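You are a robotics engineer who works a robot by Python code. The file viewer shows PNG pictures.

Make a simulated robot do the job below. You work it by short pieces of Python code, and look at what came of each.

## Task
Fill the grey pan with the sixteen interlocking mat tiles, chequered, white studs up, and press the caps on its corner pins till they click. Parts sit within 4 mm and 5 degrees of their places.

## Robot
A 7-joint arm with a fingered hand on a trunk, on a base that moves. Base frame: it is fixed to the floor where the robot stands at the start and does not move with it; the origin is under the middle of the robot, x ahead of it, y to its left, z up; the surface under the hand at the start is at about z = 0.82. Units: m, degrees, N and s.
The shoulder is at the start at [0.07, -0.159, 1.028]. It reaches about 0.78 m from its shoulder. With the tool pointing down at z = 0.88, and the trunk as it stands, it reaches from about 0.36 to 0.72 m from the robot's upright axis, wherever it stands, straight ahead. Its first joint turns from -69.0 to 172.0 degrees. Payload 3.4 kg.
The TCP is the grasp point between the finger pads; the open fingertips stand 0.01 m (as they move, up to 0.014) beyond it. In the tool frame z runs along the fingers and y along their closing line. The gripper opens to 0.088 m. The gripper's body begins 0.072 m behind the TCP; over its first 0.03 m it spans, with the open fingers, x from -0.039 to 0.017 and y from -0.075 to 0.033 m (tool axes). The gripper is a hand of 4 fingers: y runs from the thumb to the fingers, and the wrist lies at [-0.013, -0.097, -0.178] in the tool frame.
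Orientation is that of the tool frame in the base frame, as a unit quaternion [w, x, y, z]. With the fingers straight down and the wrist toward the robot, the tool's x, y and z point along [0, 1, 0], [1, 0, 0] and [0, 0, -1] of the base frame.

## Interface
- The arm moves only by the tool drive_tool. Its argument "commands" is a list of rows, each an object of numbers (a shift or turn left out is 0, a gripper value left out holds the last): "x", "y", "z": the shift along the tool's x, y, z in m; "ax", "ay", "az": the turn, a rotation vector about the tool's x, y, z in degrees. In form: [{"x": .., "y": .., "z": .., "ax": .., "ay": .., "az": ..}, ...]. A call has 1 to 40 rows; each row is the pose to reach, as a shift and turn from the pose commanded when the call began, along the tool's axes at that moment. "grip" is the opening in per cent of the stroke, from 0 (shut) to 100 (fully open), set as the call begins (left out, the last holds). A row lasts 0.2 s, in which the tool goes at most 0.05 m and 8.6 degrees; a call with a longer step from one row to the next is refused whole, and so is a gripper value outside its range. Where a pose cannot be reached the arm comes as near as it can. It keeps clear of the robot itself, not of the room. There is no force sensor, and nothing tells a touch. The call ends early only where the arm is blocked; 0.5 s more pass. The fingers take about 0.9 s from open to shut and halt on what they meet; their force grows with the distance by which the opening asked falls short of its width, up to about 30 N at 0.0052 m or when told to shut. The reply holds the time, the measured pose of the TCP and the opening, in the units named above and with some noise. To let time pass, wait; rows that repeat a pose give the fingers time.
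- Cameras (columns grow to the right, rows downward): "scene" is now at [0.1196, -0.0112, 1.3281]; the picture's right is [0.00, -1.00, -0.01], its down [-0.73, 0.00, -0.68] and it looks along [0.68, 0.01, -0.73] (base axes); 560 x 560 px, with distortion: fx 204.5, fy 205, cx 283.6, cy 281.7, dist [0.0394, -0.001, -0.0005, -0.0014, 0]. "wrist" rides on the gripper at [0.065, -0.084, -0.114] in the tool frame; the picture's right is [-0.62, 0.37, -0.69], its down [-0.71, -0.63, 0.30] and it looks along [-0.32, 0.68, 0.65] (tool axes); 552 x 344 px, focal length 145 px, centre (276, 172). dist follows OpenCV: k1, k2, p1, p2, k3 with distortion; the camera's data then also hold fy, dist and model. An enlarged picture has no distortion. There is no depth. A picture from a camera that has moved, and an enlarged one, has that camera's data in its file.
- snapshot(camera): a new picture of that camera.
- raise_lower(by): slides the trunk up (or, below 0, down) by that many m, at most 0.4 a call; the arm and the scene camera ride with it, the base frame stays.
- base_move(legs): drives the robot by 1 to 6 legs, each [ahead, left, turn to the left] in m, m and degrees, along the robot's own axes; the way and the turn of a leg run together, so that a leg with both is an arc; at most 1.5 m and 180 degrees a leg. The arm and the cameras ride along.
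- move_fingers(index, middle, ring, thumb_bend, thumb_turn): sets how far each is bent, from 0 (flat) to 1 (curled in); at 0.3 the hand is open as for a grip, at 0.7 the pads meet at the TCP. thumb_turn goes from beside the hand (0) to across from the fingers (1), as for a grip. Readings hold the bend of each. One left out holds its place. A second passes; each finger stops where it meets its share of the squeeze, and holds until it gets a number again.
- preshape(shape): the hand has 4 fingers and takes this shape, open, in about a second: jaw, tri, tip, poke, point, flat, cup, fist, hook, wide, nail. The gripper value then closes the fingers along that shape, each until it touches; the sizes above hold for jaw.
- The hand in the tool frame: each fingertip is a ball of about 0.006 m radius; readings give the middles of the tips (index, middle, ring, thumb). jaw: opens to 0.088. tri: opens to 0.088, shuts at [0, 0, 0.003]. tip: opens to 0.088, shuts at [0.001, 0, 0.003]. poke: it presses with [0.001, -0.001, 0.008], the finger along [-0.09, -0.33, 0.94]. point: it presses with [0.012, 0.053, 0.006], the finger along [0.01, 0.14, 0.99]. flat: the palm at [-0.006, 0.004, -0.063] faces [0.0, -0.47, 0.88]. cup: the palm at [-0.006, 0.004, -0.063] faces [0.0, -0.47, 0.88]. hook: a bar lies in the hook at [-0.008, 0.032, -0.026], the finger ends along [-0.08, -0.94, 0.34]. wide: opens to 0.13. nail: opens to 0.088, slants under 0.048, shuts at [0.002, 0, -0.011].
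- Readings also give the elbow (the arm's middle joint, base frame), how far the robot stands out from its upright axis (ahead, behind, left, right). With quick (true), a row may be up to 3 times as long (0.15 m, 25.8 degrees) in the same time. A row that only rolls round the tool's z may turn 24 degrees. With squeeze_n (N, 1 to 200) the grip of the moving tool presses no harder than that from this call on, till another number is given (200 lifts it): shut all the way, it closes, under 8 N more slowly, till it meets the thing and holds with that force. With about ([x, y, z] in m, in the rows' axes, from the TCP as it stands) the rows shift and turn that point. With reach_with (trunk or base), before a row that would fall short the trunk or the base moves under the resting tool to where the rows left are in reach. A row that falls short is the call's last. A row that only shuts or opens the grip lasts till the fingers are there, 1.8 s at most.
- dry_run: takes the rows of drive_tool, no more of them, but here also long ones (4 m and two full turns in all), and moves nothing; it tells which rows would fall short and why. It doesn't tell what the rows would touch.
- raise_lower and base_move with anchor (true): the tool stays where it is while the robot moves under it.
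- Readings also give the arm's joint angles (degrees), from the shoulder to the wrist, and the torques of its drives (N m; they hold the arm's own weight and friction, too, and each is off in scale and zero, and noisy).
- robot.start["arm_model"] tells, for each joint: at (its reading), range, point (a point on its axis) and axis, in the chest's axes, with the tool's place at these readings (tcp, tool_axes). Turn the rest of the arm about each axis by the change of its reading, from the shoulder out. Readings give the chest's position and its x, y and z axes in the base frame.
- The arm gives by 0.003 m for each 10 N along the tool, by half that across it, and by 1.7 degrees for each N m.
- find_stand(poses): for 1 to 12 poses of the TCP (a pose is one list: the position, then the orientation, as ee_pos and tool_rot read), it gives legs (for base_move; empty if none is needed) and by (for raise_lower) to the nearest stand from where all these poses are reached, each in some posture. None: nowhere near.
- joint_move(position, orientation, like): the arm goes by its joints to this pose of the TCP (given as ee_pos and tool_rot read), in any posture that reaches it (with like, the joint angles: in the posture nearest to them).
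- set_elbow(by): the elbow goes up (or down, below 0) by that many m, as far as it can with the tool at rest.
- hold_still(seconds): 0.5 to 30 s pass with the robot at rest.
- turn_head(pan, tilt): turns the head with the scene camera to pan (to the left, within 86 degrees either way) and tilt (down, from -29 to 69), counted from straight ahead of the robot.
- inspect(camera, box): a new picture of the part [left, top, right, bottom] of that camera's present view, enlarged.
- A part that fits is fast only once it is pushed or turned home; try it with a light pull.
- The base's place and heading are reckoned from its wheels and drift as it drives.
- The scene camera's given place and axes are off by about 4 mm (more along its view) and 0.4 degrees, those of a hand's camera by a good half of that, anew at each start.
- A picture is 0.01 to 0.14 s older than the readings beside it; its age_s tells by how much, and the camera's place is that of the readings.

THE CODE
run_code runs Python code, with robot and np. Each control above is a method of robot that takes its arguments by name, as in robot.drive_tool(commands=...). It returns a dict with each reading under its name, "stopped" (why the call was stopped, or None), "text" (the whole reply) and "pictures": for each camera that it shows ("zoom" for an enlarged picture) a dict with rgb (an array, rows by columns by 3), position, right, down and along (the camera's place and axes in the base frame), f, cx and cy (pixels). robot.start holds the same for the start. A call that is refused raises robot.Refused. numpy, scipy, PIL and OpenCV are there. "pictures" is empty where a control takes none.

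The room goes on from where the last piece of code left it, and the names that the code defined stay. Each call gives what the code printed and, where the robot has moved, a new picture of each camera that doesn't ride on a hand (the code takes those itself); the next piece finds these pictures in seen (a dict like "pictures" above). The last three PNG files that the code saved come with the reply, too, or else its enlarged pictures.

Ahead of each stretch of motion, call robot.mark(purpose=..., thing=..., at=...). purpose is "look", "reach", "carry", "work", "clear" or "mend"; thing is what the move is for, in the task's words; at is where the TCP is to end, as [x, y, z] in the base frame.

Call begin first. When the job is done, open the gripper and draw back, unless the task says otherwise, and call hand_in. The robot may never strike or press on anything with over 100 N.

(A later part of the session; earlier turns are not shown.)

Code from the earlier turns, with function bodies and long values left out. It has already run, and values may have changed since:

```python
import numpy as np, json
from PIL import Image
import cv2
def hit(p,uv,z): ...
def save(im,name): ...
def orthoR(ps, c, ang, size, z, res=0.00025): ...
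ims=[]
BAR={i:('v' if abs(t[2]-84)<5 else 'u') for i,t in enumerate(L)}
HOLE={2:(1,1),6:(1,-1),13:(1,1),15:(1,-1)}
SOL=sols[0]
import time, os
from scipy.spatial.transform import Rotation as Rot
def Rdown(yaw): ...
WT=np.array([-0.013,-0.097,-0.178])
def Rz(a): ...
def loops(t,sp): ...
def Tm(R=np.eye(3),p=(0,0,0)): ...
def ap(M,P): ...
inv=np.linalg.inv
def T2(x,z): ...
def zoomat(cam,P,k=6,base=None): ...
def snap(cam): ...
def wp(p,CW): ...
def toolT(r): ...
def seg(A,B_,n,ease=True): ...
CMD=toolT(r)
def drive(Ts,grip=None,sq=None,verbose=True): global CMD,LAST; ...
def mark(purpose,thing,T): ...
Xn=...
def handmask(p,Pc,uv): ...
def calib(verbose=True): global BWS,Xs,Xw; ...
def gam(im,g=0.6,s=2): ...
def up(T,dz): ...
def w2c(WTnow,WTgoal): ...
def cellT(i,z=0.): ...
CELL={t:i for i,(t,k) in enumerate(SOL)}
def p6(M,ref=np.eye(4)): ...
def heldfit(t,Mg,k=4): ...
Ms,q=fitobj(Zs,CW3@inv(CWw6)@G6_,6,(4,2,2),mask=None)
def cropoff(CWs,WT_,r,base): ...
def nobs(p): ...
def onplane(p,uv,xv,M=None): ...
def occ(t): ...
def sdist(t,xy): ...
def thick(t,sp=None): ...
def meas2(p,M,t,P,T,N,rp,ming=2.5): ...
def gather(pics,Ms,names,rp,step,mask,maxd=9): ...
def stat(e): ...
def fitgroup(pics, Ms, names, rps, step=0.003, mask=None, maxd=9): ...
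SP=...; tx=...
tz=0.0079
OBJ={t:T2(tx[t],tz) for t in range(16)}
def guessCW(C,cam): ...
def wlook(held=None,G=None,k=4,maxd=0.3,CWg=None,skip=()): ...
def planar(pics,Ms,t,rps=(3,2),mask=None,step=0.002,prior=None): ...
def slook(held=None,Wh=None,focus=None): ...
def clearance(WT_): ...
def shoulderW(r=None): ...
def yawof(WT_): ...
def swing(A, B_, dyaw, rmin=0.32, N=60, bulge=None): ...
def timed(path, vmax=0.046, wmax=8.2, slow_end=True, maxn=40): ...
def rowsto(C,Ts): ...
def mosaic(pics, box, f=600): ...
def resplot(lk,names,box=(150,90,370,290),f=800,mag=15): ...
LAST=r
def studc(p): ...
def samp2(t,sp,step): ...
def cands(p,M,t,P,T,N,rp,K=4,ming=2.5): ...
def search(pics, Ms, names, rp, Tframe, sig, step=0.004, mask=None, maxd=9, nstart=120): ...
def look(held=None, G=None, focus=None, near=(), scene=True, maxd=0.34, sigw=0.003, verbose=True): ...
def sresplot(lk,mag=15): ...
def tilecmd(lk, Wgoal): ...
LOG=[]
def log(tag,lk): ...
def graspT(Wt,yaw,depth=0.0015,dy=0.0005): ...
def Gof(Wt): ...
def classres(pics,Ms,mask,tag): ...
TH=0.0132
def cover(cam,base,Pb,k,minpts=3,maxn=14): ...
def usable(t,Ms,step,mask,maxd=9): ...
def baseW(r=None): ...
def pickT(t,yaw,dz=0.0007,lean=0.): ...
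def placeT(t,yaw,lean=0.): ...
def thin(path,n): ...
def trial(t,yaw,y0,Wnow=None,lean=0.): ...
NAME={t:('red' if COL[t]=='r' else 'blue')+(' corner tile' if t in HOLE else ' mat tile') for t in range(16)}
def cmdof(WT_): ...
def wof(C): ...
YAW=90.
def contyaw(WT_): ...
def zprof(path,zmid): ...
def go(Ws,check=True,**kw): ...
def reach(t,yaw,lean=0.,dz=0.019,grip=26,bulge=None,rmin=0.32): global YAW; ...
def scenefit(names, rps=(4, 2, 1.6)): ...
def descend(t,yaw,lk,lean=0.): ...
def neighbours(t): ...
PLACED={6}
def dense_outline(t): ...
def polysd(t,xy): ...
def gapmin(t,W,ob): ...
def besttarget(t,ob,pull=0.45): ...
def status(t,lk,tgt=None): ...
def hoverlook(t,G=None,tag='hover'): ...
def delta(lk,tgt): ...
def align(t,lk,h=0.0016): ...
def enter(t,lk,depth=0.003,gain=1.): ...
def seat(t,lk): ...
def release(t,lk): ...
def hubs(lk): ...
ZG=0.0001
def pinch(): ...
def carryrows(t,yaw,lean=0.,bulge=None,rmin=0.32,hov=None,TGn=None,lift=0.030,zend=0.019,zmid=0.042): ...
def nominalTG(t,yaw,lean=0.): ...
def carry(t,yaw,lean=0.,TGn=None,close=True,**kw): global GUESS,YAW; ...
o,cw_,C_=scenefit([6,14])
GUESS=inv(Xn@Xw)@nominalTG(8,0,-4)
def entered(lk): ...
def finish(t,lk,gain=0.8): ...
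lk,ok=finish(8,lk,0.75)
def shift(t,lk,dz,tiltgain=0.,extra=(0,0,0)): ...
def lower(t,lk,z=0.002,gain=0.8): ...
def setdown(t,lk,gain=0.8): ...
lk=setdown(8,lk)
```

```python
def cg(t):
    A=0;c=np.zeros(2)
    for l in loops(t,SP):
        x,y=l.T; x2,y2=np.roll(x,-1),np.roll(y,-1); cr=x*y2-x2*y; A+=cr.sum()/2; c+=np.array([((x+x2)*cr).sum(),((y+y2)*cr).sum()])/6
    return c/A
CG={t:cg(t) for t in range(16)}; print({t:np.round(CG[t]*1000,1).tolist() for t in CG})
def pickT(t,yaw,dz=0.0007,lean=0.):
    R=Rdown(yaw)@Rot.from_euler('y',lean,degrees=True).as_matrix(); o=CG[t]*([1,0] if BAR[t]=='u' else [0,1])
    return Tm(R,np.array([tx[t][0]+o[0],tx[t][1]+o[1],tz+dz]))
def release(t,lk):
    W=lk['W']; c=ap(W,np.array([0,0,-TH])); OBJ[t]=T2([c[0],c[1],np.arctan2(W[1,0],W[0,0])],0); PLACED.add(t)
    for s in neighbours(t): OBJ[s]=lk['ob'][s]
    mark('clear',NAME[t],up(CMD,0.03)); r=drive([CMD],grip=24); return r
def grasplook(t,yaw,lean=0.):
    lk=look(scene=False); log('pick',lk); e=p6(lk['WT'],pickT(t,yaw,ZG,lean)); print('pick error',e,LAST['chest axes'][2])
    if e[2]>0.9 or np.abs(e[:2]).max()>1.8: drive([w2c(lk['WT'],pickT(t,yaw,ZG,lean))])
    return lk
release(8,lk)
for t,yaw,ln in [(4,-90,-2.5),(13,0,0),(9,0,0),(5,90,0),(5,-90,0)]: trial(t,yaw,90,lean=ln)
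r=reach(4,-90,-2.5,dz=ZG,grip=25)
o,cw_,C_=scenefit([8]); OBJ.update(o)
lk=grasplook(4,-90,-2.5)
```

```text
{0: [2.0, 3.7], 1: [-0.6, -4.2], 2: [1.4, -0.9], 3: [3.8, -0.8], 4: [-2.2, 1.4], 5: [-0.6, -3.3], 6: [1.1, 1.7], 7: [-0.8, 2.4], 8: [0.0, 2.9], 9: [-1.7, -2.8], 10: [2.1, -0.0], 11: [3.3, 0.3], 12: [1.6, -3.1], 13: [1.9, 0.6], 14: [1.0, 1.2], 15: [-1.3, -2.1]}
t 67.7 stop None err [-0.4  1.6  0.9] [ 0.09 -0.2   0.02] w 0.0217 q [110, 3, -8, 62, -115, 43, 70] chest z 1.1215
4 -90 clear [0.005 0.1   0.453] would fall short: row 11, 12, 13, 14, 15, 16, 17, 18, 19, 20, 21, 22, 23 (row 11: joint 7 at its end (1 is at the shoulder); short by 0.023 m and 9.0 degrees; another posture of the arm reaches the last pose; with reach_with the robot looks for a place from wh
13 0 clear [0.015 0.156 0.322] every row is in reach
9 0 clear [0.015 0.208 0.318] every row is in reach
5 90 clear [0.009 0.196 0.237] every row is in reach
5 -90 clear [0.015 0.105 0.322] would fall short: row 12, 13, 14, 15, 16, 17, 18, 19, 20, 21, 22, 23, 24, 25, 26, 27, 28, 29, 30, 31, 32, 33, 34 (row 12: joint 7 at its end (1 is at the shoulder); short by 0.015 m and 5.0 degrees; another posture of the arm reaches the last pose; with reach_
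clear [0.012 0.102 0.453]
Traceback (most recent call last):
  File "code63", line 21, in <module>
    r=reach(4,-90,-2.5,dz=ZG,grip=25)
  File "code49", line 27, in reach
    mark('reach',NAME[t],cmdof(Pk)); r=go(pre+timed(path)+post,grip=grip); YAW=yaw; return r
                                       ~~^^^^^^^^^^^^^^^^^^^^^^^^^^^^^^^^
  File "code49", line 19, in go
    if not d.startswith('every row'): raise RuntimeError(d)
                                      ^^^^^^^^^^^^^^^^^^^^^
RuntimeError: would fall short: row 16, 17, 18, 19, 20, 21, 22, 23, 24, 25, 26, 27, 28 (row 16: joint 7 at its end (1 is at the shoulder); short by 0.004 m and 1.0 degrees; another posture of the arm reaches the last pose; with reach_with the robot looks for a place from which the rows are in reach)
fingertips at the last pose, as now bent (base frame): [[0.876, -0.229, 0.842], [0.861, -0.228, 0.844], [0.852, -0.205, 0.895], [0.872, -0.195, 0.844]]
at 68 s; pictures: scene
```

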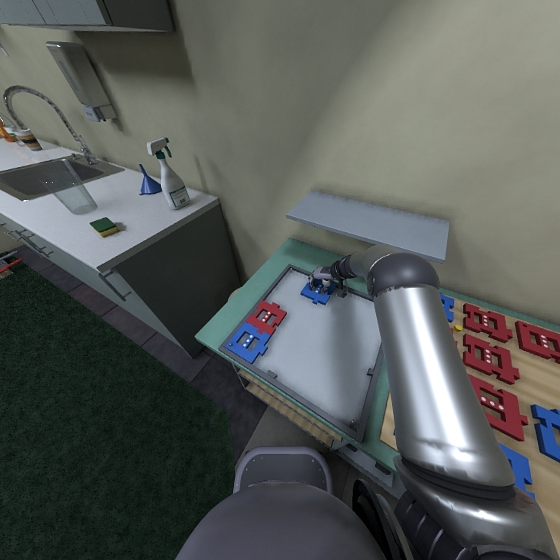

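```python
def swing(A,B_,dyaw,rmin=0.32,N=60,bulge=None,tim=0.):
    S=shoulderW(); wa=ap(A,WT); wb=ap(B_,WT); s=np.linspace(0,1,N)
    rv=Rot.from_matrix((Rz(dyaw)@A[:3,:3]).T@B_[:3,:3]).as_rotvec()
    mid=(wa+wb)/2-S; d=(wb-wa)*[1,1,0]; n=np.array([d[1],-d[0],0]); n/=max(np.linalg.norm(n),1e-9); n*=np.sign(n@mid)
    lim=min(rmin,np.linalg.norm(wa-S)-0.002,np.linalg.norm(wb-S)-0.002)
    for b in (np.arange(0,0.3,0.01) if bulge is None else [bulge]):
        Wp=wa+(wb-wa)*s[:,None]+n*(b*np.sin(np.pi*s))[:,None]
        if np.linalg.norm(Wp-S,axis=1).min()>=lim: break
    out=[]
    for a,w_ in zip(s,Wp):
        a2=a+tim*a*(1-a); R=Rz(dyaw*a2)@A[:3,:3]@Rot.from_rotvec(rv*a2).as_matrix(); out.append(Tm(R,w_-R@WT))
    return out
def dry(Ts):
    try: return robot.dry_run(commands=rowsto(CMD,Ts))['text'].split('\n')[0]
    except robot.Refused as e: return 'refused '+str(e)
def reachrows(t,yaw,lean=0.,dz=0.019,bulge=None,rmin=0.32,tim=0.,Pk=None):
    W0_=wof(CMD); y0=contyaw(W0_); Pk=pickT(t,yaw,0,lean) if Pk is None else Pk; A=W0_.copy(); A[2,3]=max(A[2,3],0.029)
    pre=[] if A[2,3]-W0_[2,3]<0.005 else [up(W0_,0.4*(A[2,3]-W0_[2,3])),A]
    path=zprof(swing(A,up(Pk,0.026),yaw-y0,bulge=bulge,rmin=rmin,tim=tim),0.038)
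    post=[up(Pk,dz)] if dz>0.015 else [up(Pk,0.017),up(Pk,0.007),up(Pk,dz)]
    return pre+timed(path)+post,np.min([clearance(T) for T in pre+path+[Pk]],0)
for b in (0,-0.05,-0.1,-0.15,0.03):
    for tim in (0,-0.7,0.7):
        Ws,c=reachrows(4,-90,-2.5,ZG,bulge=b,tim=tim); print(b,tim,len(Ws),np.round(c,3),dry([cmdof(W) for W in Ws])[:110])
```

```text
0 0 28 [0.015 0.102 0.453] would fall short: row 16, 17, 18, 19, 20, 21, 22, 23, 24, 25, 26, 27, 28 (row 16: joint 7 at its end (1 is at 
0 -0.7 28 [0.015 0.102 0.453] would fall short: row 17, 18, 19, 20, 21, 22, 23, 24, 25, 26, 27, 28 (row 17: joint 7 at its end (1 is at the 
0 0.7 28 [0.015 0.101 0.453] would fall short: row 16, 17, 18, 19, 20, 21, 22, 23, 24, 25, 26, 27, 28 (row 16: joint 2, 7 at its end (1 is 
-0.05 0 28 [0.015 0.151 0.453] every row is in reach
-0.05 -0.7 28 [0.015 0.146 0.453] every row is in reach
-0.05 0.7 28 [0.015 0.141 0.453] would fall short: row 15, 16, 17, 18, 19, 20, 21, 22, 23, 24, 25, 26, 27, 28 (row 15: the arm would meet the r
-0.1 0 28 [0.015 0.153 0.453] every row is in reach
-0.1 -0.7 28 [0.015 0.153 0.453] every row is in reach
-0.1 0.7 28 [0.015 0.153 0.453] every row is in reach
-0.15 0 28 [0.015 0.153 0.453] every row is in reach
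-0.15 -0.7 29 [0.015 0.153 0.453] every row is in reach
-0.15 0.7 29 [0.015 0.153 0.453] every row is in reach
0.03 0 28 [-0.014  0.072  0.453] would fall short: row 16, 17, 18, 19, 20, 21, 22, 23, 24, 25, 26, 27, 28 (row 16: joint 7 at its end (1 is at 
0.03 -0.7 28 [-0.014  0.075  0.453] would fall short: row 16, 17, 18, 19, 20, 21, 22, 23, 24, 25, 26, 27, 28 (row 16: joint 7 at its end (1 is at 
0.03 0.7 28 [-0.014  0.075  0.453] would fall short: row 15, 16, 17, 18, 19, 20, 21, 22, 23, 24, 25, 26, 27, 28 (row 15: joint 7 at its end (1 is
at 68 s; pictures: scene
```

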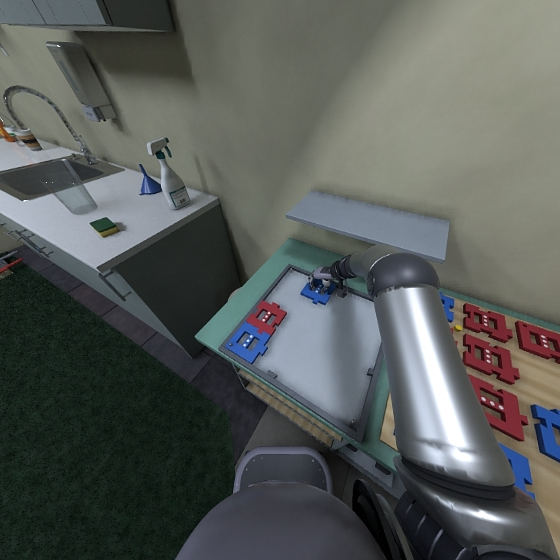

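```python
def plen(path): return sum(np.linalg.norm(a[:3,3]-b[:3,3]) for a,b in zip(path[:-1],path[1:]))
def zsafe(path,zmid):
    # raise the middle of the path, but not where the shelf is near
    out=zprof(path,zmid)
    for zm in np.arange(zmid,0.028,-0.004):
        out=zprof(path,zm)
        if min(clearance(T)[0] for T in out)>=min(0.02,min(clearance(T)[0] for T in path)-0.001): break
    return out
def options(A,B_,dy,zmid):
    S=shoulderW(); out=[]; dend=min(np.linalg.norm(ap(A,WT)-S),np.linalg.norm(ap(B_,WT)-S))
    for b in (-0.14,-0.1,-0.06,-0.03,0,0.03,0.06,0.1,0.14,0.18,0.23):
        for tim in ((0,-0.6,0.6) if abs(dy)>10 else (0,)):
            p=swing(A,B_,dy,bulge=b,tim=tim,N=40); dmin=min(np.linalg.norm(ap(T,WT)-S) for T in p)
            if dmin<min(0.27,dend-0.004): continue
            c=np.min([clearance(T) for T in p],0)
            if c[0]<0.011 or c[1:].min()<0.012: continue
            out.append((plen(p)+0.5*plen([Tm(p=ap(T,WT)) for T in p])+0.02*abs(tim)+2*max(0,min(0.33,dend)-dmin),b,tim,p))
    out.sort(key=lambda o:o[0]); return out
def plan(pre,A,B_,dy,post,zmid,after=(),maxtry=14):
    last=None
    for cost,b,tim,p in options(A,B_,dy,zmid)[:maxtry]:
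        p=zsafe(p,zmid); Ws=pre+timed(p)+post
        if len(Ws)>40: continue
        last=dry([cmdof(W) for W in Ws])
        if not last.startswith('every row'): continue
        if len(after):
            last=dry([cmdof(W) for W in pre+thin(p,14)+post[-1:]+list(after)])
            if not last.startswith('every row'): continue
        print('path bulge',b,'timing',tim,'rows',len(Ws),'clear',np.round(np.min([clearance(T) for T in pre+p+post],0),3)); return Ws
    raise RuntimeError('no path: '+str(last))
def dyof(t,yaw): return {0:0,1:-90,2:180 if yaw<0 else -180,3:90}[SOL[CELL[t]][1]]
def reach(t,yaw,lean=0.,dz=None,grip=25,ahead=True,force=None):
    global YAW
    dz=ZG if dz is None else dz
    W0_=wof(CMD); y0=contyaw(W0_); Pk=pickT(t,yaw,0,lean); A=W0_.copy(); A[2,3]=max(A[2,3],0.028)
    pre=[] if A[2,3]-W0_[2,3]<0.005 else [up(W0_,0.4*(A[2,3]-W0_[2,3])),A]
    post=[up(Pk,dz)] if dz>0.015 else [up(Pk,0.017),up(Pk,0.007),up(Pk,dz)]
    after=[]
    if ahead:
        Pl=cellT(CELL[t])@inv(nominalTG(t,yaw,lean)); o=options(up(Pk,0.022),up(Pl,0.026),dyof(t,yaw),0.04); after=[up(Pk,0.022)]+thin(o[0][3],14)+[Pl]
    if force is None: Ws=plan(pre,A,up(Pk,0.025),yaw-y0,post,0.048,after)
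    else: Ws=pre+timed(zsafe(swing(A,up(Pk,0.025),yaw-y0,bulge=force[0],tim=force[1],N=40),0.048))+post
    mark('reach',NAME[t],cmdof(Pk)); r=go(Ws,grip=grip); YAW=yaw; return r
def carry(t,yaw,lean=0.,TGn=None,close=True,lift=0.027,zend=None,zmid=0.046):
    global YAW,GUESS
    TGn=nominalTG(t,yaw,lean) if TGn is None else TGn; GUESS=inv(Xn@Xw)@TGn; dy=dyof(t,yaw)
    zend=zend or (0.0175 if t in HOLE else 0.014); hov=0.016 if t in HOLE else 0.0045
    W0_=wof(CMD); A=W0_.copy(); A[2,3]=max(A[2,3],tz+lift); pre=[] if A[2,3]-W0_[2,3]<0.004 else [up(W0_,0.4*(A[2,3]-W0_[2,3])),A]
    Pl=cellT(CELL[t])@inv(TGn); post=[up(Pl,TH+hov)] if t in HOLE else [up(Pl,TH+hov+0.3*(zend-hov)),up(Pl,TH+hov)]
    Ws=plan(pre,A,up(Pl,TH+zend),dy,post,zmid,[Pl])
    if close: pinch()
    mark('carry',NAME[t],cmdof(Pl)); r=drive([cmdof(W) for W in Ws]); YAW=yaw+dy; OBJ.pop(t,None); print(r['fingertips'],r['chest axes'][2]); return r
r=reach(4,-90,-2.5,force=(-0.1,0))
o,cw_,C_=scenefit([8]); OBJ.update(o)
lk=grasplook(4,-90,-2.5)
```

```text
Traceback (most recent call last):
  File "code65", line 54, in <module>
    r=reach(4,-90,-2.5,force=(-0.1,0))
  File "code65", line 41, in reach
    Pl=cellT(CELL[t])@inv(nominalTG(t,yaw,lean)); o=options(up(Pk,0.022),up(Pl,0.026),dyof(t,yaw),0.04); after=[up(Pk,0.022)]+thin(o[0][3],14)+[Pl]
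                                                                                                                                   ~^^^
IndexError: list index out of range
at 68 s; pictures: none, as the robot has not moved
```

```python
def options(A,B_,dy,zmid):
    S=shoulderW(); out=[]; dend=min(np.linalg.norm(ap(A,WT)-S),np.linalg.norm(ap(B_,WT)-S)); ce=min(clearance(A)[0],clearance(B_)[0])
    if ce<0.007: raise RuntimeError('end pose too near the shelf %.3f'%ce)
    for b in (-0.14,-0.1,-0.06,-0.03,0,0.03,0.06,0.1,0.14,0.18,0.23):
        for tim in ((0,-0.6,0.6) if abs(dy)>10 else (0,)):
            p=swing(A,B_,dy,bulge=b,tim=tim,N=40); dmin=min(np.linalg.norm(ap(T,WT)-S) for T in p)
            if dmin<min(0.27,dend-0.004): continue
            c=np.min([clearance(T) for T in p],0)
            if c[0]<min(0.015,ce-0.0005) or c[1:].min()<0.012: continue
            out.append((plen(p)+0.5*plen([Tm(p=ap(T,WT)) for T in p])+0.02*abs(tim)+2*max(0,min(0.33,dend)-dmin),b,tim,p))
    out.sort(key=lambda o:o[0]); return out
r=reach(4,-90,-3.5,force=(-0.1,0),ahead=False)
o,cw_,C_=scenefit([8]); OBJ.update(o)
lk=grasplook(4,-90,-3.5)
```

```text
t 73.9 stop None err [1.1 1.4 9.3] [-0.37  0.99 -0.18] w 0.0254 q [113, 2, -37, 80, -6, -48, 102] chest z 1.122
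8 (0, 1) [-0.29 -0.17 -0.09] (309, 0.06, 1.0)
{'w': (1644, 0.34, 0.84)} kin [-1.    0.25  1.26  0.    0.05 -0.08]
   seen-cmd [ 1.02  2.01  9.38 -0.31 -0.9   0.12]
pick error [ 0.52 -0.19  9.68 -0.31 -0.9   0.12] [-0.0017, -0.009, 1.0]
t 74.8 stop None err [ 1.8 -1.9 17.3] [-1.28  1.24  0.09] w 0.019 q [112, 3, -37, 78, -6, -49, 102] chest z 1.1215
at 75 s; pictures: scene, 801_zoom.png, 802_zoom.png, 803_zoom.png
```

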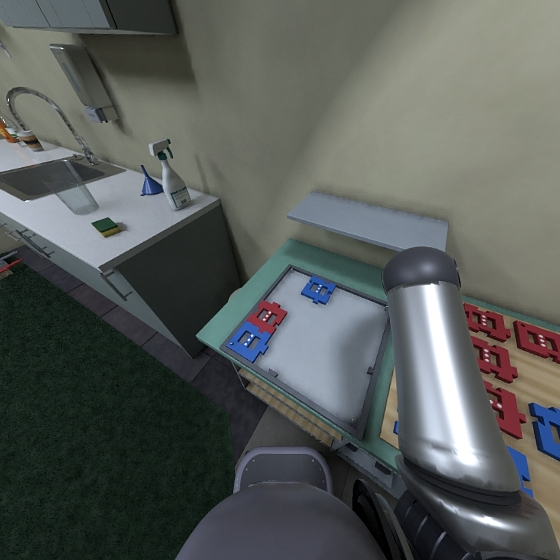

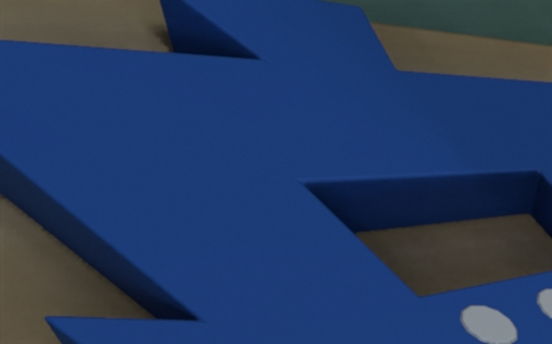

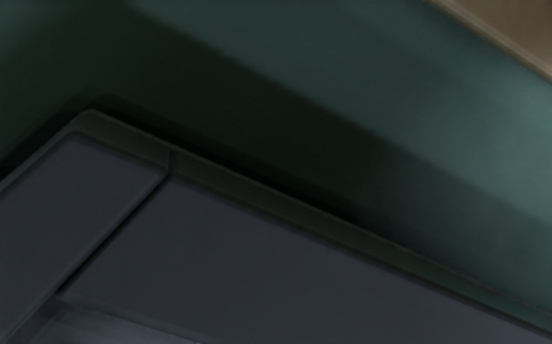

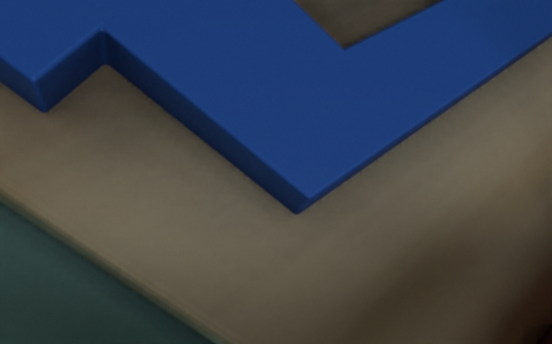

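```python
print(LAST['text'])
w=snap('wrist'); z=zoomat('wrist',toolT(LAST)[:3,3],4,w); a=gam(z['rgb'],0.55)
mark('mend',NAME[4],up(CMD,0.035))
r=drive([up(CMD,0.02),up(CMD,0.03)]); print(r['text'])
w2=snap('wrist'); z=zoomat('wrist',toolT(LAST)[:3,3],4,w2); save(a,'a.png'); save(gam(z['rgb'],0.55),'b.png'); save(gam(w['rgb'],0.55),'c.png')
```

```text
t: 74.8
ee_pos: [0.8698, -0.215, 0.8539]
tool_rot: [0.007, 0.998, -0.054, -0.028]
grip_width: 0.019
shape: tri
bend: [0.66, 0.62, 0.95, 0.64, 1.0]
fingertips: [[0.0071, 0.0126, 0.0026], [-0.007, 0.0152, 0.0028], [-0.0206, -0.0061, -0.0461], [0.0012, -0.008, -0.0001]]
joint angles: [112.0, 3.1, -37.4, 77.9, -5.7, -48.9, 101.9]
joint torques: [0.47, 0.52, 9.36, 1.69, 3.38, 1.19, -0.59]
elbow: [0.6651, -0.0115, 1.2005]
joints allow a turn about the tool's z of: [60.0, -100.0]
trunk travel left (down, up): [-0.739, 0.101]
robot x, y, heading: [0.2759, 0.0252, 24.4]
stands out: [0.573, 0.259, 0.248, 0.502]
chest position: [0.2766, 0.0129, 1.1215]
chest axes: [[0.9106, 0.4132, 0.0078], [-0.4132, 0.9106, 0.0068], [-0.0043, -0.0094, 0.9999]]
head pan, tilt: [0.1, 47.6]
t 75.8 stop None err [ 2.   3.  -0.1] [-0.2   0.15 -0.18] w 0.0239 q [115, 2, -37, 80, -6, -50, 100] chest z 1.1205
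t: 75.8
ee_pos: [0.87, -0.2101, 0.8665]
tool_rot: [-0.003, 0.998, -0.052, -0.037]
grip_width: 0.0239
shape: tri
bend: [0.58, 0.6, 0.95, 0.59, 1.0]
fingertips: [[0.0085, 0.019, 0.0039], [-0.0065, 0.017, 0.0028], [-0.0206, -0.0061, -0.0461], [0.0006, -0.0188, 0.003]]
joint angles: [115.3, 2.5, -37.4, 80.2, -5.5, -49.8, 99.9]
joint torques: [13.8, -1.36, -1.8, -2.74, -0.2, -0.25, -0.11]
elbow: [0.6617, -0.0108, 1.2149]
joints allow a turn about the tool's z of: [70.0, -110.0]
trunk travel left (down, up): [-0.739, 0.101]
robot x, y, heading: [0.276, 0.0254, 24.4]
stands out: [0.574, 0.259, 0.248, 0.5]
chest position: [0.2825, 0.0136, 1.1205]
chest axes: [[0.9106, 0.4133, 0.0029], [-0.4133, 0.9106, 0.0097], [0.0013, -0.01, 0.9999]]
head pan, tilt: [0.1, 47.6]
at 76 s; pictures: scene, a.png, b.png, c.png
```

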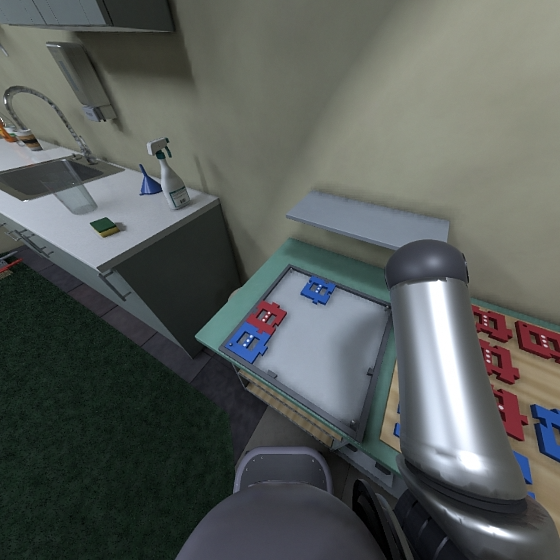

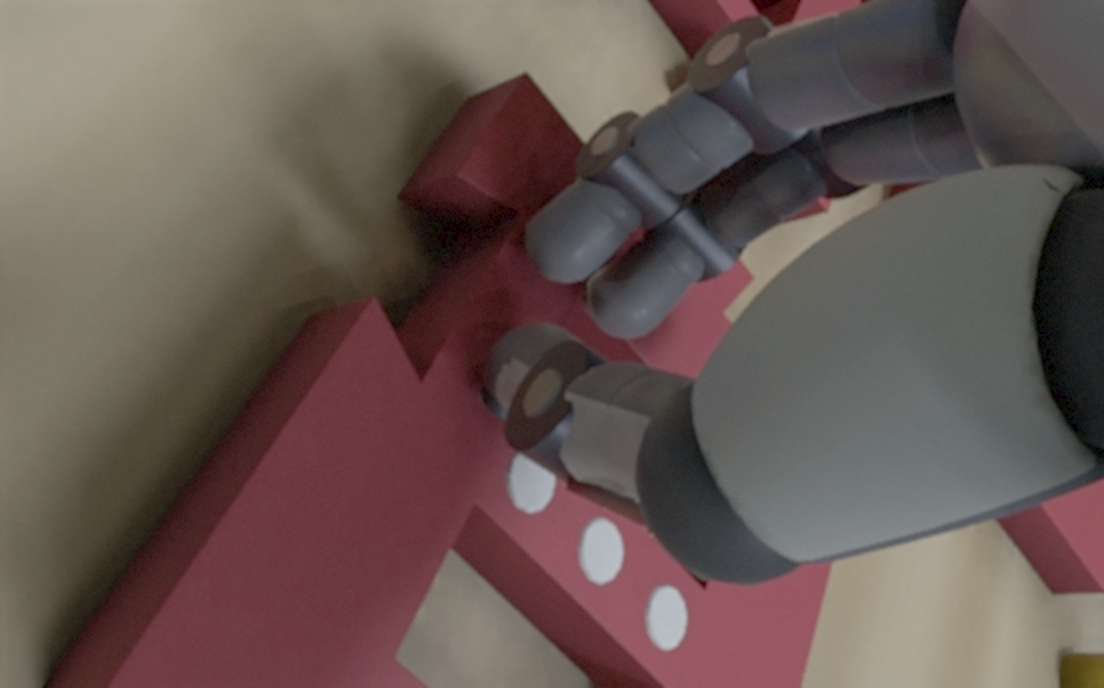

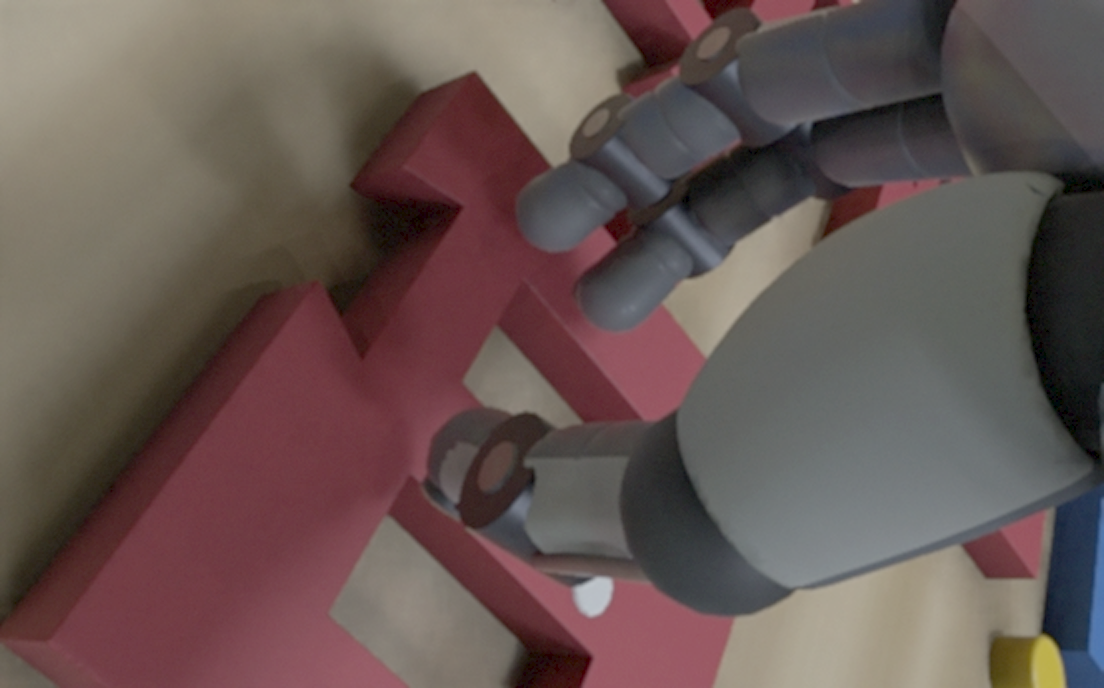

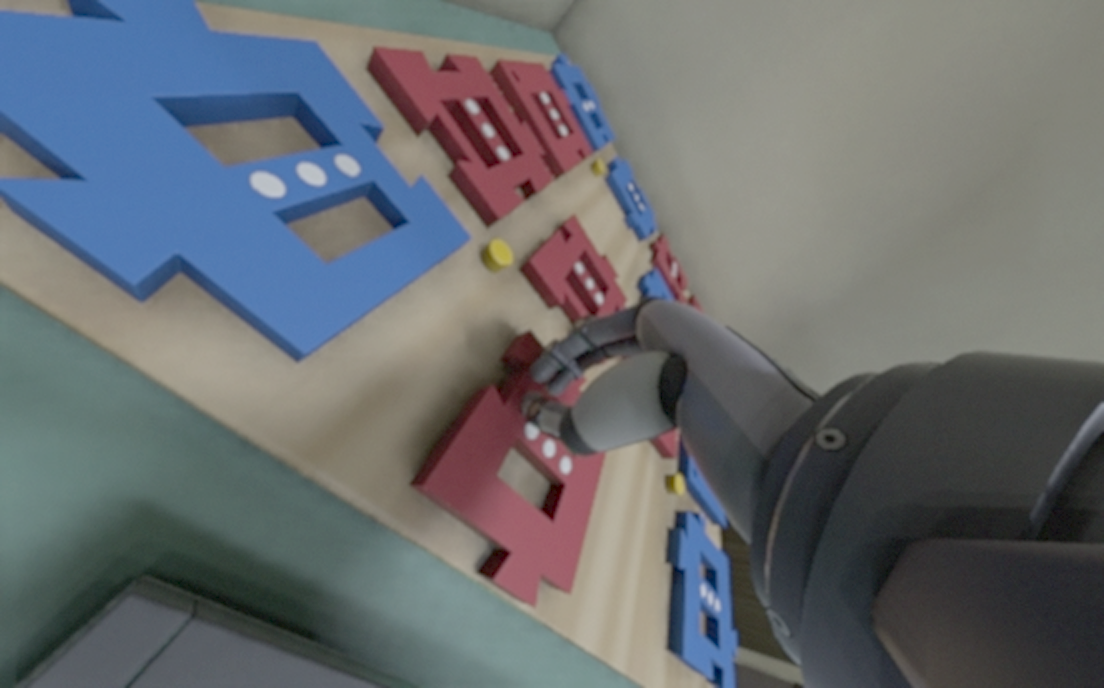

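```python
lk_block=lk
skip=OBJ.pop(4)
lk=look(scene=False); log('after',lk)
b=lk['base']; pw_=wp(b,lk['CW']); 
zz_=zoomat('wrist',toolT(LAST)[:3,3],4,w2)
print(hit(wp(zz_,lk['CW']),np.array([[410,477],[320,283],[475,73],[527,283],[592,658]])/2,tz), tx[4])
def top(pics,CW,c,size,z,res=0.0005): return orthoR([wp(p,CW) for p in pics],c,0,size,z,res)
im=top(lk['lo'],lk['CW'],(0.13,-0.38),(0.44,0.5),tz); im=gam(im,0.6,1)
for t,M in list(OBJ.items())+[(4,skip)]:
    if t=='pan': continue
    for l in loops(t,SP):
        P=ap(M,np.c_[l,np.zeros(len(l))]); cv2.polylines(im,[np.round(np.c_[(-0.38+0.25-P[:,1])/0.0005,(0.13+0.22-P[:,0])/0.0005]).astype(np.int32)],True,(0,255,0),1)
save(im,'a.png'); save(gam(lk_block['base']['rgb'],0.55),'b.png')
import glob; print(sorted(glob.glob('*.png'))[-8:], os.getcwd())
```

```text
{'w': (1501, 0.33, 0.86)} kin [-0.73 -0.99  1.57 -0.04  0.05 -0.03]
   seen-cmd [ 0.61  2.53 -0.25 -0.13 -0.15  0.07]
[[ 0.14504536 -0.3038225   0.0079    ]
 [ 0.17237021 -0.31446843  0.0079    ]
 [ 0.17241617 -0.36132139  0.0079    ]
 [ 0.14420082 -0.341288    0.0079    ]
 [ 0.10140447 -0.30380966  0.0079    ]] [ 0.151575 -0.321825  0.      ]
['o1.png', 'o2.png', 'pan.png', 't0.png', 't1.png', 't2.png', 't3.png', 'w.png'] /workdir/runs/start0
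at 76 s; pictures: a.png, b.png
```

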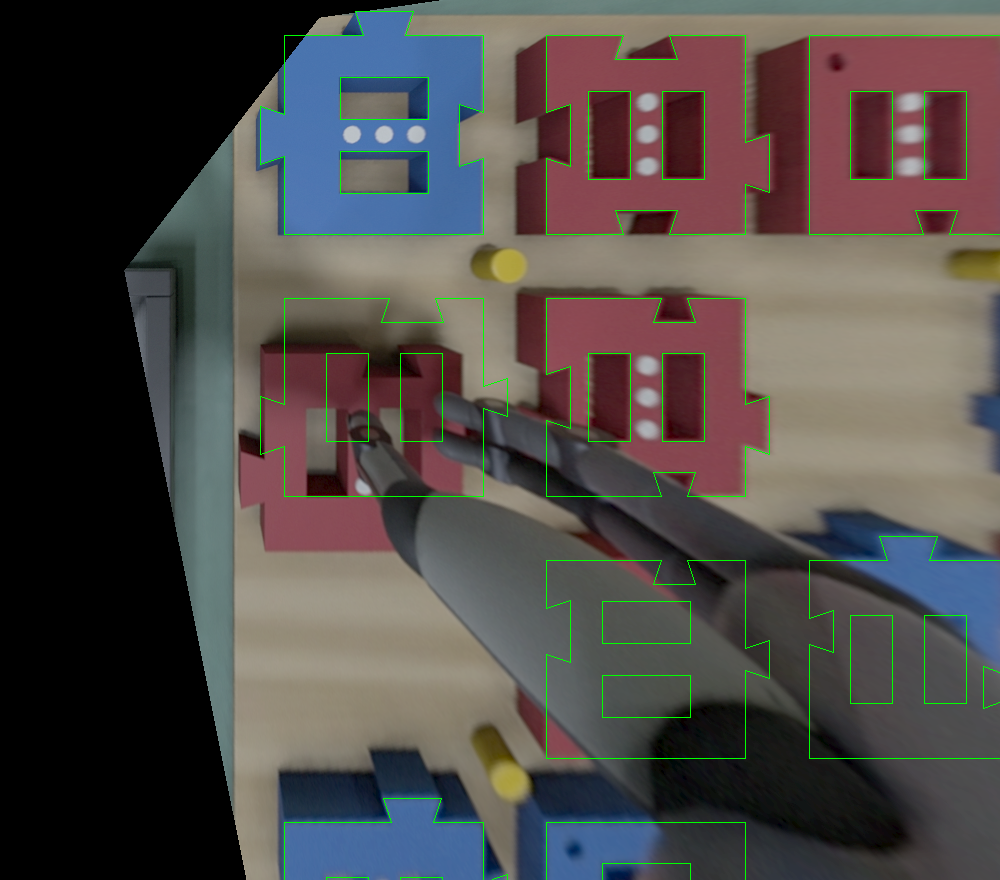

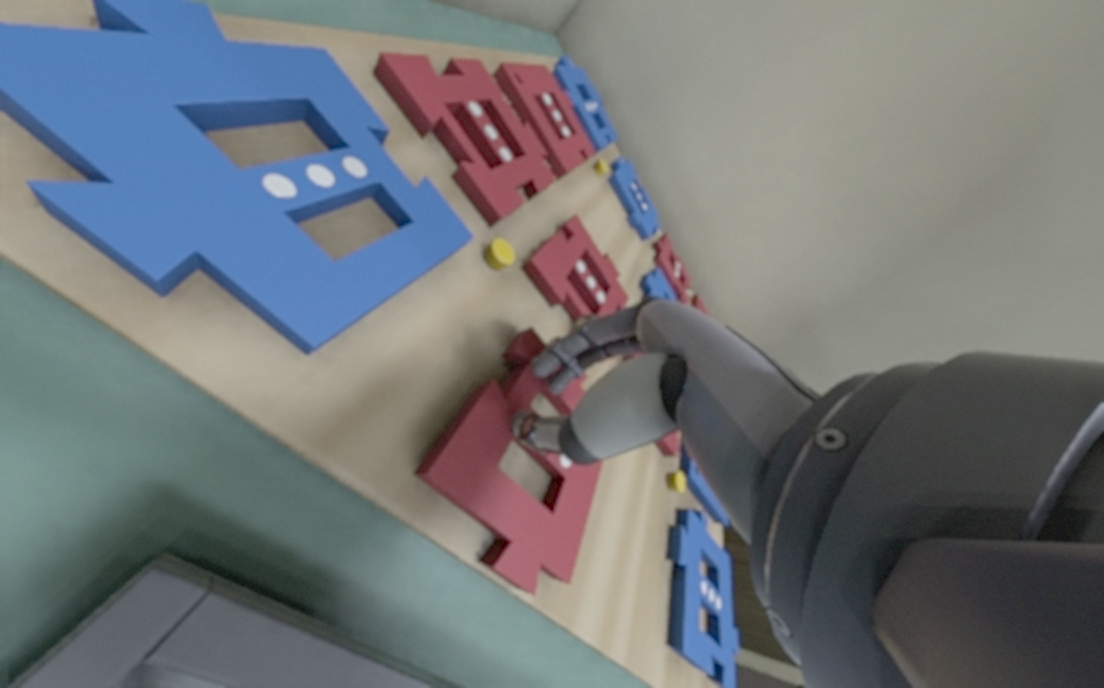

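```python
fs=sorted(glob.glob('*_*.png')); print(len(fs),fs[:5],fs[-5:]); print([f for f in fs if 'scene' in f][-12:])
print(Image.open('753_zoom.png').info)
M4=T2([tx[4][0]-0.027,tx[4][1]+0.0107,0],tz)
Ms=dict(lk['Ms']); Ms[4]=lk['CW']@M4; Ms[4]=search(lk['lo'],Ms,[4],9,Ms[4],[.002,.002,1e-5,1e-5,1e-5,.02],0.002,handmask)@Ms[4]
M,q=planar(lk['lo']+lk['pics'],Ms,4,(3,2),handmask); W4=inv(lk['CW'])@M; print(p6(W4,skip),q)
ims=[]
for fn in ('720_zoom.png','753_zoom.png'):
    im=np.array(Image.open(fn).convert('RGB')); ims.append(im)
save(np.hstack([gam(i[100:420,400:560],0.6,3) for i in ims]),'a.png')
```

```text
0 [] []
[]
Traceback (most recent call last):
  File "code69", line 3, in <module>
    print(Image.open('753_zoom.png').info)
          ~~~~~~~~~~^^^^^^^^^^^^^^^^
FileNotFoundError: [Errno 2] No such file or directory: '753_zoom.png'
at 76 s; pictures: none, as the robot has not moved
```

```python
M4=T2([tx[4][0]-0.027,tx[4][1]+0.0107,0],tz)
Ms=dict(lk['Ms']); Ms[4]=lk['CW']@M4; Ms[4]=search(lk['lo'],Ms,[4],9,Ms[4],[.002,.002,1e-5,1e-5,1e-5,.02],0.002,handmask)@Ms[4]
M,q=planar(lk['lo']+lk['pics'],Ms,4,(3,2),handmask); W4=inv(lk['CW'])@M; print(p6(W4,skip),q)
c0=[l for l in LOG if l[0]=='setdown'][-1][2]; W0_=wof(c0); Pk=pickT(4,-90,0,-3.5); A=W0_.copy(); A[2,3]=0.028
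Ws=[up(W0_,0.4*(A[2,3]-W0_[2,3])),A]+timed(zsafe(swing(A,up(Pk,0.025),-90-yawof(W0_),bulge=-0.1,tim=0,N=40),0.048))+[up(Pk,0.017),up(Pk,0.007),up(Pk,ZG)]
rows=rowsto(c0,[cmdof(W) for W in Ws])
for W,ro in zip(Ws,rows): print(np.round(W[:3,3]*1000),round(yawof(W)),np.round([ro['ax'],ro['ay'],ro['az']],1))
```

```text
[-28.04   9.7   -0.    -0.    -0.    -0.08] (589, 0.15, 0.99)
[150.  50.  12.] 87 [-0.  0.  0.]
[150.  50.  28.] 87 [-0.  0.  0.]
[150.  45.  30.] 83 [ 0.3 -0.2  4.5]
[151.  35.  37.] 75 [ 0.9 -0.6 12.6]
[151.  22.  45.] 67 [ 1.5 -1.  20.7]
[151.   7.  48.] 58 [ 2.1 -1.4 28.9]
[151.  -9.  48.] 50 [ 2.7 -1.7 37. ]
[151. -27.  48.] 42 [ 3.3 -2.  45.1]
[151. -46.  48.] 34 [ 3.9 -2.3 53.2]
[150. -67.  48.] 26 [ 4.4 -2.6 61.4]
[150. -88.  48.] 18 [ 5.  -2.9 69.5]
[ 150. -110.   48.] 10 [ 5.6 -3.1 77.6]
[ 149. -132.   48.] 1 [ 6.1 -3.4 85.8]
[ 149. -155.   48.] -7 [ 6.6 -3.6 93.9]
[ 148. -176.   48.] -15 [  7.1  -3.8 102.1]
[ 148. -198.   48.] -23 [  7.6  -3.9 110.2]
[ 148. -218.   48.] -31 [  8.1  -4.1 118.4]
[ 148. -238.   48.] -39 [  8.5  -4.2 126.5]
[ 148. -256.   48.] -48 [  9.   -4.3 134.6]
[ 148. -272.   48.] -56 [  9.4  -4.4 142.8]
[ 148. -287.   48.] -64 [  9.7  -4.4 151. ]
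[ 148. -300.   44.] -72 [ 10.   -4.5 159.1]
[ 149. -311.   37.] -80 [ 10.3  -4.5 167.3]
[ 149. -319.   34.] -87 [ 10.5  -4.5 173.8]
[ 149. -322.   33.] -90 [ 10.6  -4.5 177.1]
[ 149. -322.   25.] -90 [ 10.6  -4.5 177.1]
[ 149. -322.   15.] -90 [ 10.6  -4.5 177.1]
[ 149. -322.    8.] -90 [ 10.6  -4.5 177.1]
at 76 s; pictures: none, as the robot has not moved
```

```python
tx[4]=[W4[0,3],W4[1,3],np.arctan2(W4[1,0],W4[0,0])]; OBJ[4]=T2(tx[4],tz)
def pickT(t,yaw,dz=0.0007,lean=0.):
    o=CG[t]*([1,0] if BAR[t]=='u' else [0,1])
    return T2(tx[t],tz)@Tm(Rdown(yaw)@Rot.from_euler('y',lean,degrees=True).as_matrix(),np.array([o[0],o[1],dz]))
def checktile(t,lk):
    # refit tile t in the hand camera; raises if it is not where the model has it
    M,q=planar(lk['pics'],lk['Ms'],t,(4,2),handmask); W=inv(lk['CW'])@M; e=p6(W,OBJ[t])[[0,1,5]]
    n0=len(usable(t,lk['Ms'],0.002,handmask)[0]); print('tile',t,e,q,n0)
    if q is None or q[2]<0.8 or q[0]<0.7*n0 or np.abs(e).max()>1.2: raise RuntimeError('tile not where expected')
def descend(t,yaw,lk,lean=0.):
    Pk=pickT(t,yaw,ZG,lean); h=lk['WT'][2,3]-Pk[2,3]; lat=np.linalg.norm(lk['WT'][:2,3]-Pk[:2,3])
    hs=([h-0.002] if lat>0.003 else [])+[x for x in (0.015,0.006) if x<h-0.003]+[0]
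    r=drive([w2c(lk['WT'],up(Pk,x)) for x in hs]); print(r['chest axes'][2])
    e=(wof(toolT(r))[2,3]-wof(CMD)[2,3])
    if e>0.0035: raise RuntimeError('stopped high %.4f'%e)
    return r
mark('reach',NAME[4],cmdof(pickT(4,-90,ZG,-3.5)))
A_=w2c(lk['WT'],up(pickT(4,-90,0,-3.5),0.019)); drive(seg(CMD,A_,2))
lk=look(scene=False); log('hover',lk); checktile(4,lk)
descend(4,-90,lk,-3.5)
r=carry(4,-90,-3.5,zend=0.010)
lk=hoverlook(4)
tgt=besttarget(4,lk['ob']); print('target',p6(tgt,cellT(CELL[4]))[[0,1,5]],'off',np.round(delta(lk,tgt),2))
save(resplot(lk,list(lk['Ms']),box=(100,60,380,344),f=520,mag=15),'a.png')
```

```text
t 76.9 stop None err [ 1.7  2.  -0.8] [-0.   -0.15 -0.22] w 0.0238 q [118, -2, -37, 90, -5, -45, 102] chest z 1.1206
{'w': (2418, 0.29, 0.88)} kin [ 0.55 -0.6   0.6  -0.03  0.07  0.  ]
   seen-cmd [ 0.64  2.73 -0.32 -0.03 -0.03  0.11]
tile 4 [-0.06  0.01  0.01] (381, 0.13, 0.98) 376
t 78.1 stop None err [1.5 1.6 0.4] [-0.   -0.03 -0.15] w 0.0238 q [116, -1, -36, 88, -6, -44, 104] chest z 1.1197
[0.001, -0.0098, 1.0]
path bulge -0.06 timing 0 rows 28 clear [0.01  0.166 0.462]
t 79.7 stop None err [ 1.4  1.6 -1.4] [-0.01 -0.14 -0.26] w 0.0111 q [116, -1, -36, 88, -6, -44, 104] chest z 1.1196
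[[0.0078, 0.0098, 0.0031], [-0.0069, 0.0103, 0.0024], [-0.021, -0.0056, -0.053], [0.0, -0.0126, 0.002]] [0.0014, -0.0102, 0.9999]
t 85.9 stop None err [1.  0.5 0.9] [-0.06 -0.05  0.39] w 0.0101 q [100, 51, 58, 74, -45, -42, -61] chest z 1.1202
[[0.0066, 0.01, 0.0033], [-0.0069, 0.0103, 0.0024], [-0.0208, -0.0038, -0.0544], [0.0, -0.0126, 0.002]] [0.0017, -0.0103, 0.9999]
{'w': (901, 0.15, 0.88), 'wh': (587, 0.24, 0.93), 's': (3165, 0.12, 0.99), 'sh': (896, 0.09, 0.98)} kin [-1.23 -3.02  0.14  0.03 -0.17 -0.  ]
   seen-cmd [ 0.46  0.64  0.42  0.1  -0.04 -0.36]
tile [-0.23 -0.72 17.93 -0.81 -0.1  -0.94] in hand [ 0.22 -0.58  0.47  0.94 -0.06  0.52] gaps {'pan': np.float64(0.16), 8: np.float64(-0.68)}
   nb 8 [-0.24 -0.18 -0.1 ] was [-0.29 -0.17 -0.09]
target [-0.3  -0.19 -0.  ] off [ 0.09 -0.72 -0.93]
at 86 s; pictures: scene, a.png
```

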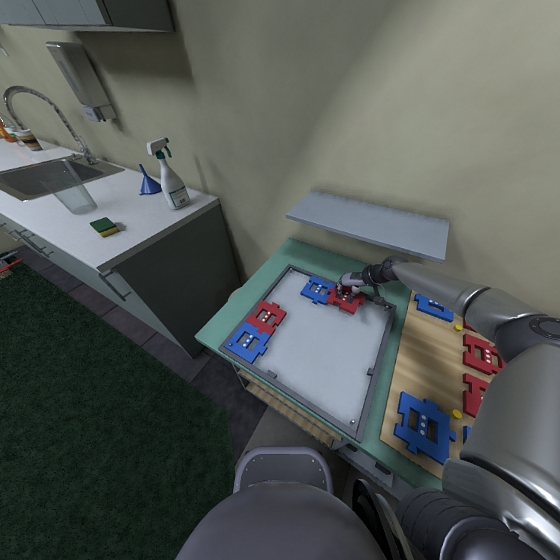

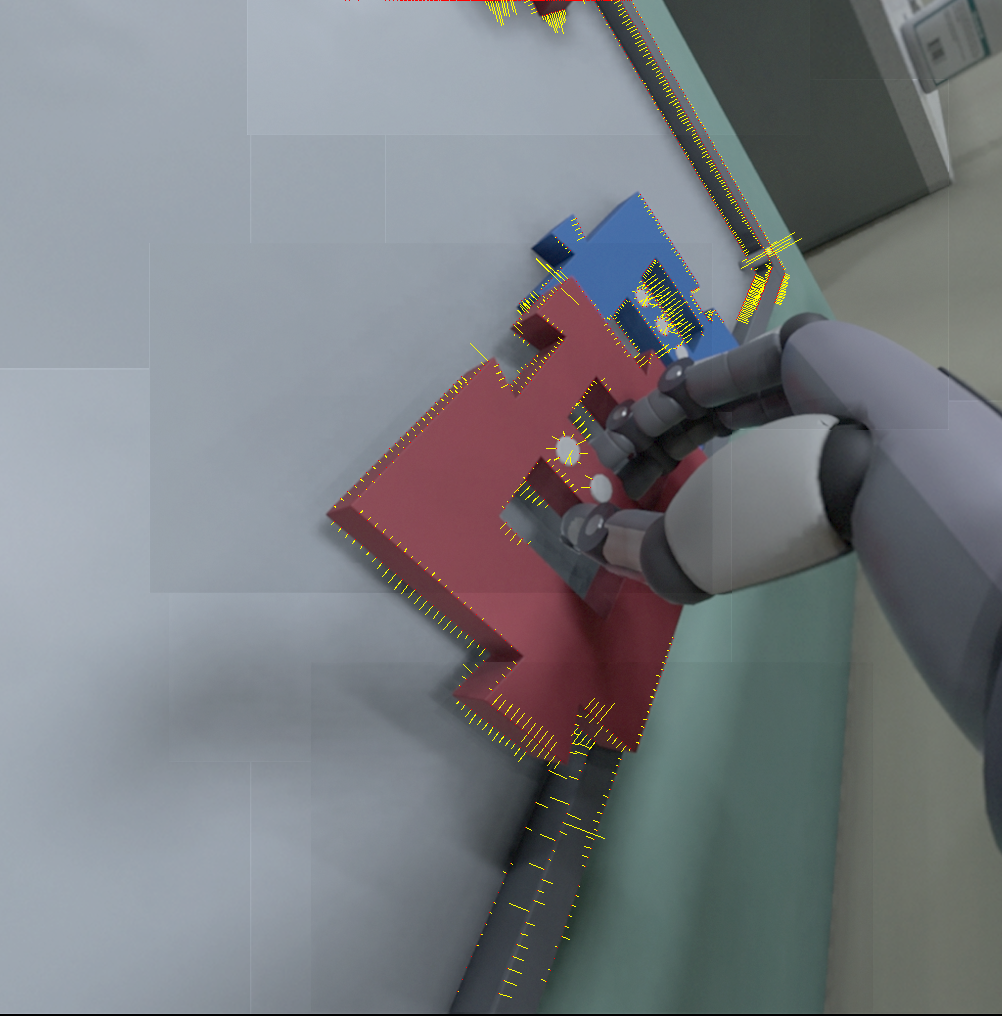

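```python
def align(t,lk,h=0.0018,gain=0.9):
    tgt=besttarget(t,lk['ob']); d=delta(lk,tgt); print('target',p6(tgt,cellT(CELL[t]))[[0,1,5]],'off',np.round(d,2))
    g=tgt.copy(); g[:2,3]+=(1-gain)*d[:2]/1000; g[:3,:3]=Rz((1-gain)*d[2])@g[:3,:3]
    z0=lk['W'][2,3]; rows=[tilecmd(lk,up(g,TH+h))]
    if z0>TH+0.008: rows=[tilecmd(lk,up(g,z0-0.0007)),tilecmd(lk,up(g,z0-0.005))]+rows
    drive(rows); return hoverlook(t,lk['G'],'align')
def place(t,lk):
    off=lambda lk:delta(lk,besttarget(t,lk['ob']))
    d=off(lk); n=0
    while n<2 and (lk['W'][2,3]>TH+0.008 or np.hypot(*d[:2])+0.9*abs(d[2])>(0.55 if n==0 else 0.95)):
        if np.abs(d[:2]).max()>4 or abs(d[2])>5 or np.abs(p6(lk['W'],cellT(CELL[t]))[3:5]).max()>3.5: print('LARGE ERROR'); return lk,False
        lk=align(t,lk); d=off(lk); n+=1
    lk=enter(t,lk,gain=0.85)
    if not entered(lk): print('NOT ENTERED'); return lk,False
    return finishdown(t,lk)
def finishdown(t,lk):
    lk=seat(t,lk)
    if lk['W'][2,3]>0.002: print('NOT SEATED'); return lk,False
    release(t,lk); return lk,True
lk,ok=place(4,lk)
save(resplot(lk,list(lk['Ms']),box=(150,100,350,300),f=600,mag=0),'a.png')
```

```text
target [-0.3  -0.19 -0.  ] off [ 0.09 -0.72 -0.93]
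t 86.4 stop None err [1.3 0.8 0.2] [ 0.2  -0.02  0.05] w 0.0101 q [98, 50, 59, 73, -44, -42, -63] chest z 1.1202
{'w': (863, 0.17, 0.9), 'wh': (571, 0.23, 0.93), 's': (3093, 0.12, 0.99), 'sh': (891, 0.1, 0.99)} kin [-1.45 -1.97 -0.41  0.04 -0.12 -0.03]
   seen-cmd [ 1.03  0.13 -0.1  -0.22  0.08 -0.22]
tile [ 0.27 -0.77 14.48 -0.28  0.11  0.06] in hand [ 0.22 -0.57  0.47  0.9  -0.07  0.51] gaps {'pan': np.float64(0.45), 8: np.float64(-0.01)}
   nb 8 [-0.22 -0.14 -0.08] was [-0.29 -0.17 -0.09]
target [-0.28 -0.15 -0.01] off [ 0.53 -0.69  0.07]
t 87.5 stop None err [ 1.9  0.5 -0.3] [ 0.1  -0.35 -0.13] w 0.0101 q [98, 51, 59, 73, -43, -41, -64] chest z 1.1202
[0.0017, -0.0103, 0.9999]
{'w': (827, 0.15, 0.91), 'wh': (583, 0.23, 0.92), 's': (3097, 0.12, 0.99), 'sh': (898, 0.1, 0.98)} kin [-0.22 -1.71  0.47  0.19 -0.1  -0.11]
   seen-cmd [ 1.08  0.77  0.39 -0.09 -0.31 -0.11]
tile [-0.18  0.34 10.78  0.13 -0.59 -0.05] in hand [ 0.25 -0.62  0.37  0.91 -0.28  0.66] gaps {'pan': np.float64(0.75), 8: np.float64(0.15)}
   nb 8 [-0.19 -0.14 -0.08] was [-0.29 -0.17 -0.09]
t 88.3 stop None err [2.  1.3 0.7] [ 0.25 -0.14  0.02] w 0.0101 q [96, 50, 59, 71, -42, -41, -65] chest z 1.1202
[0.0017, -0.0103, 0.9999]
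{'w': (761, 0.15, 0.89), 'wh': (485, 0.19, 0.98), 's': (3006, 0.12, 0.99), 'sh': (690, 0.11, 0.98)} kin [-0.56 -0.72  0.13  0.17 -0.06 -0.09]
   seen-cmd [ 0.72  0.82  0.78 -0.22 -0.14 -0.13]
tile [-0.57  0.07  0.31 -0.1   0.17 -0.07] in hand [ 0.22 -0.62  0.45  0.88 -0.27  0.71] gaps {'pan': np.float64(1.3), 8: np.float64(0.46)}
   nb 8 [-0.21 -0.16 -0.09] was [-0.29 -0.17 -0.09]
t 89.4 stop None err [2.1 0.9 1.1] [ 0.25 -0.14  0.02] w 0.02 q [96, 50, 59, 71, -42, -41, -65] chest z 1.1203
at 89 s; pictures: scene, a.png
```

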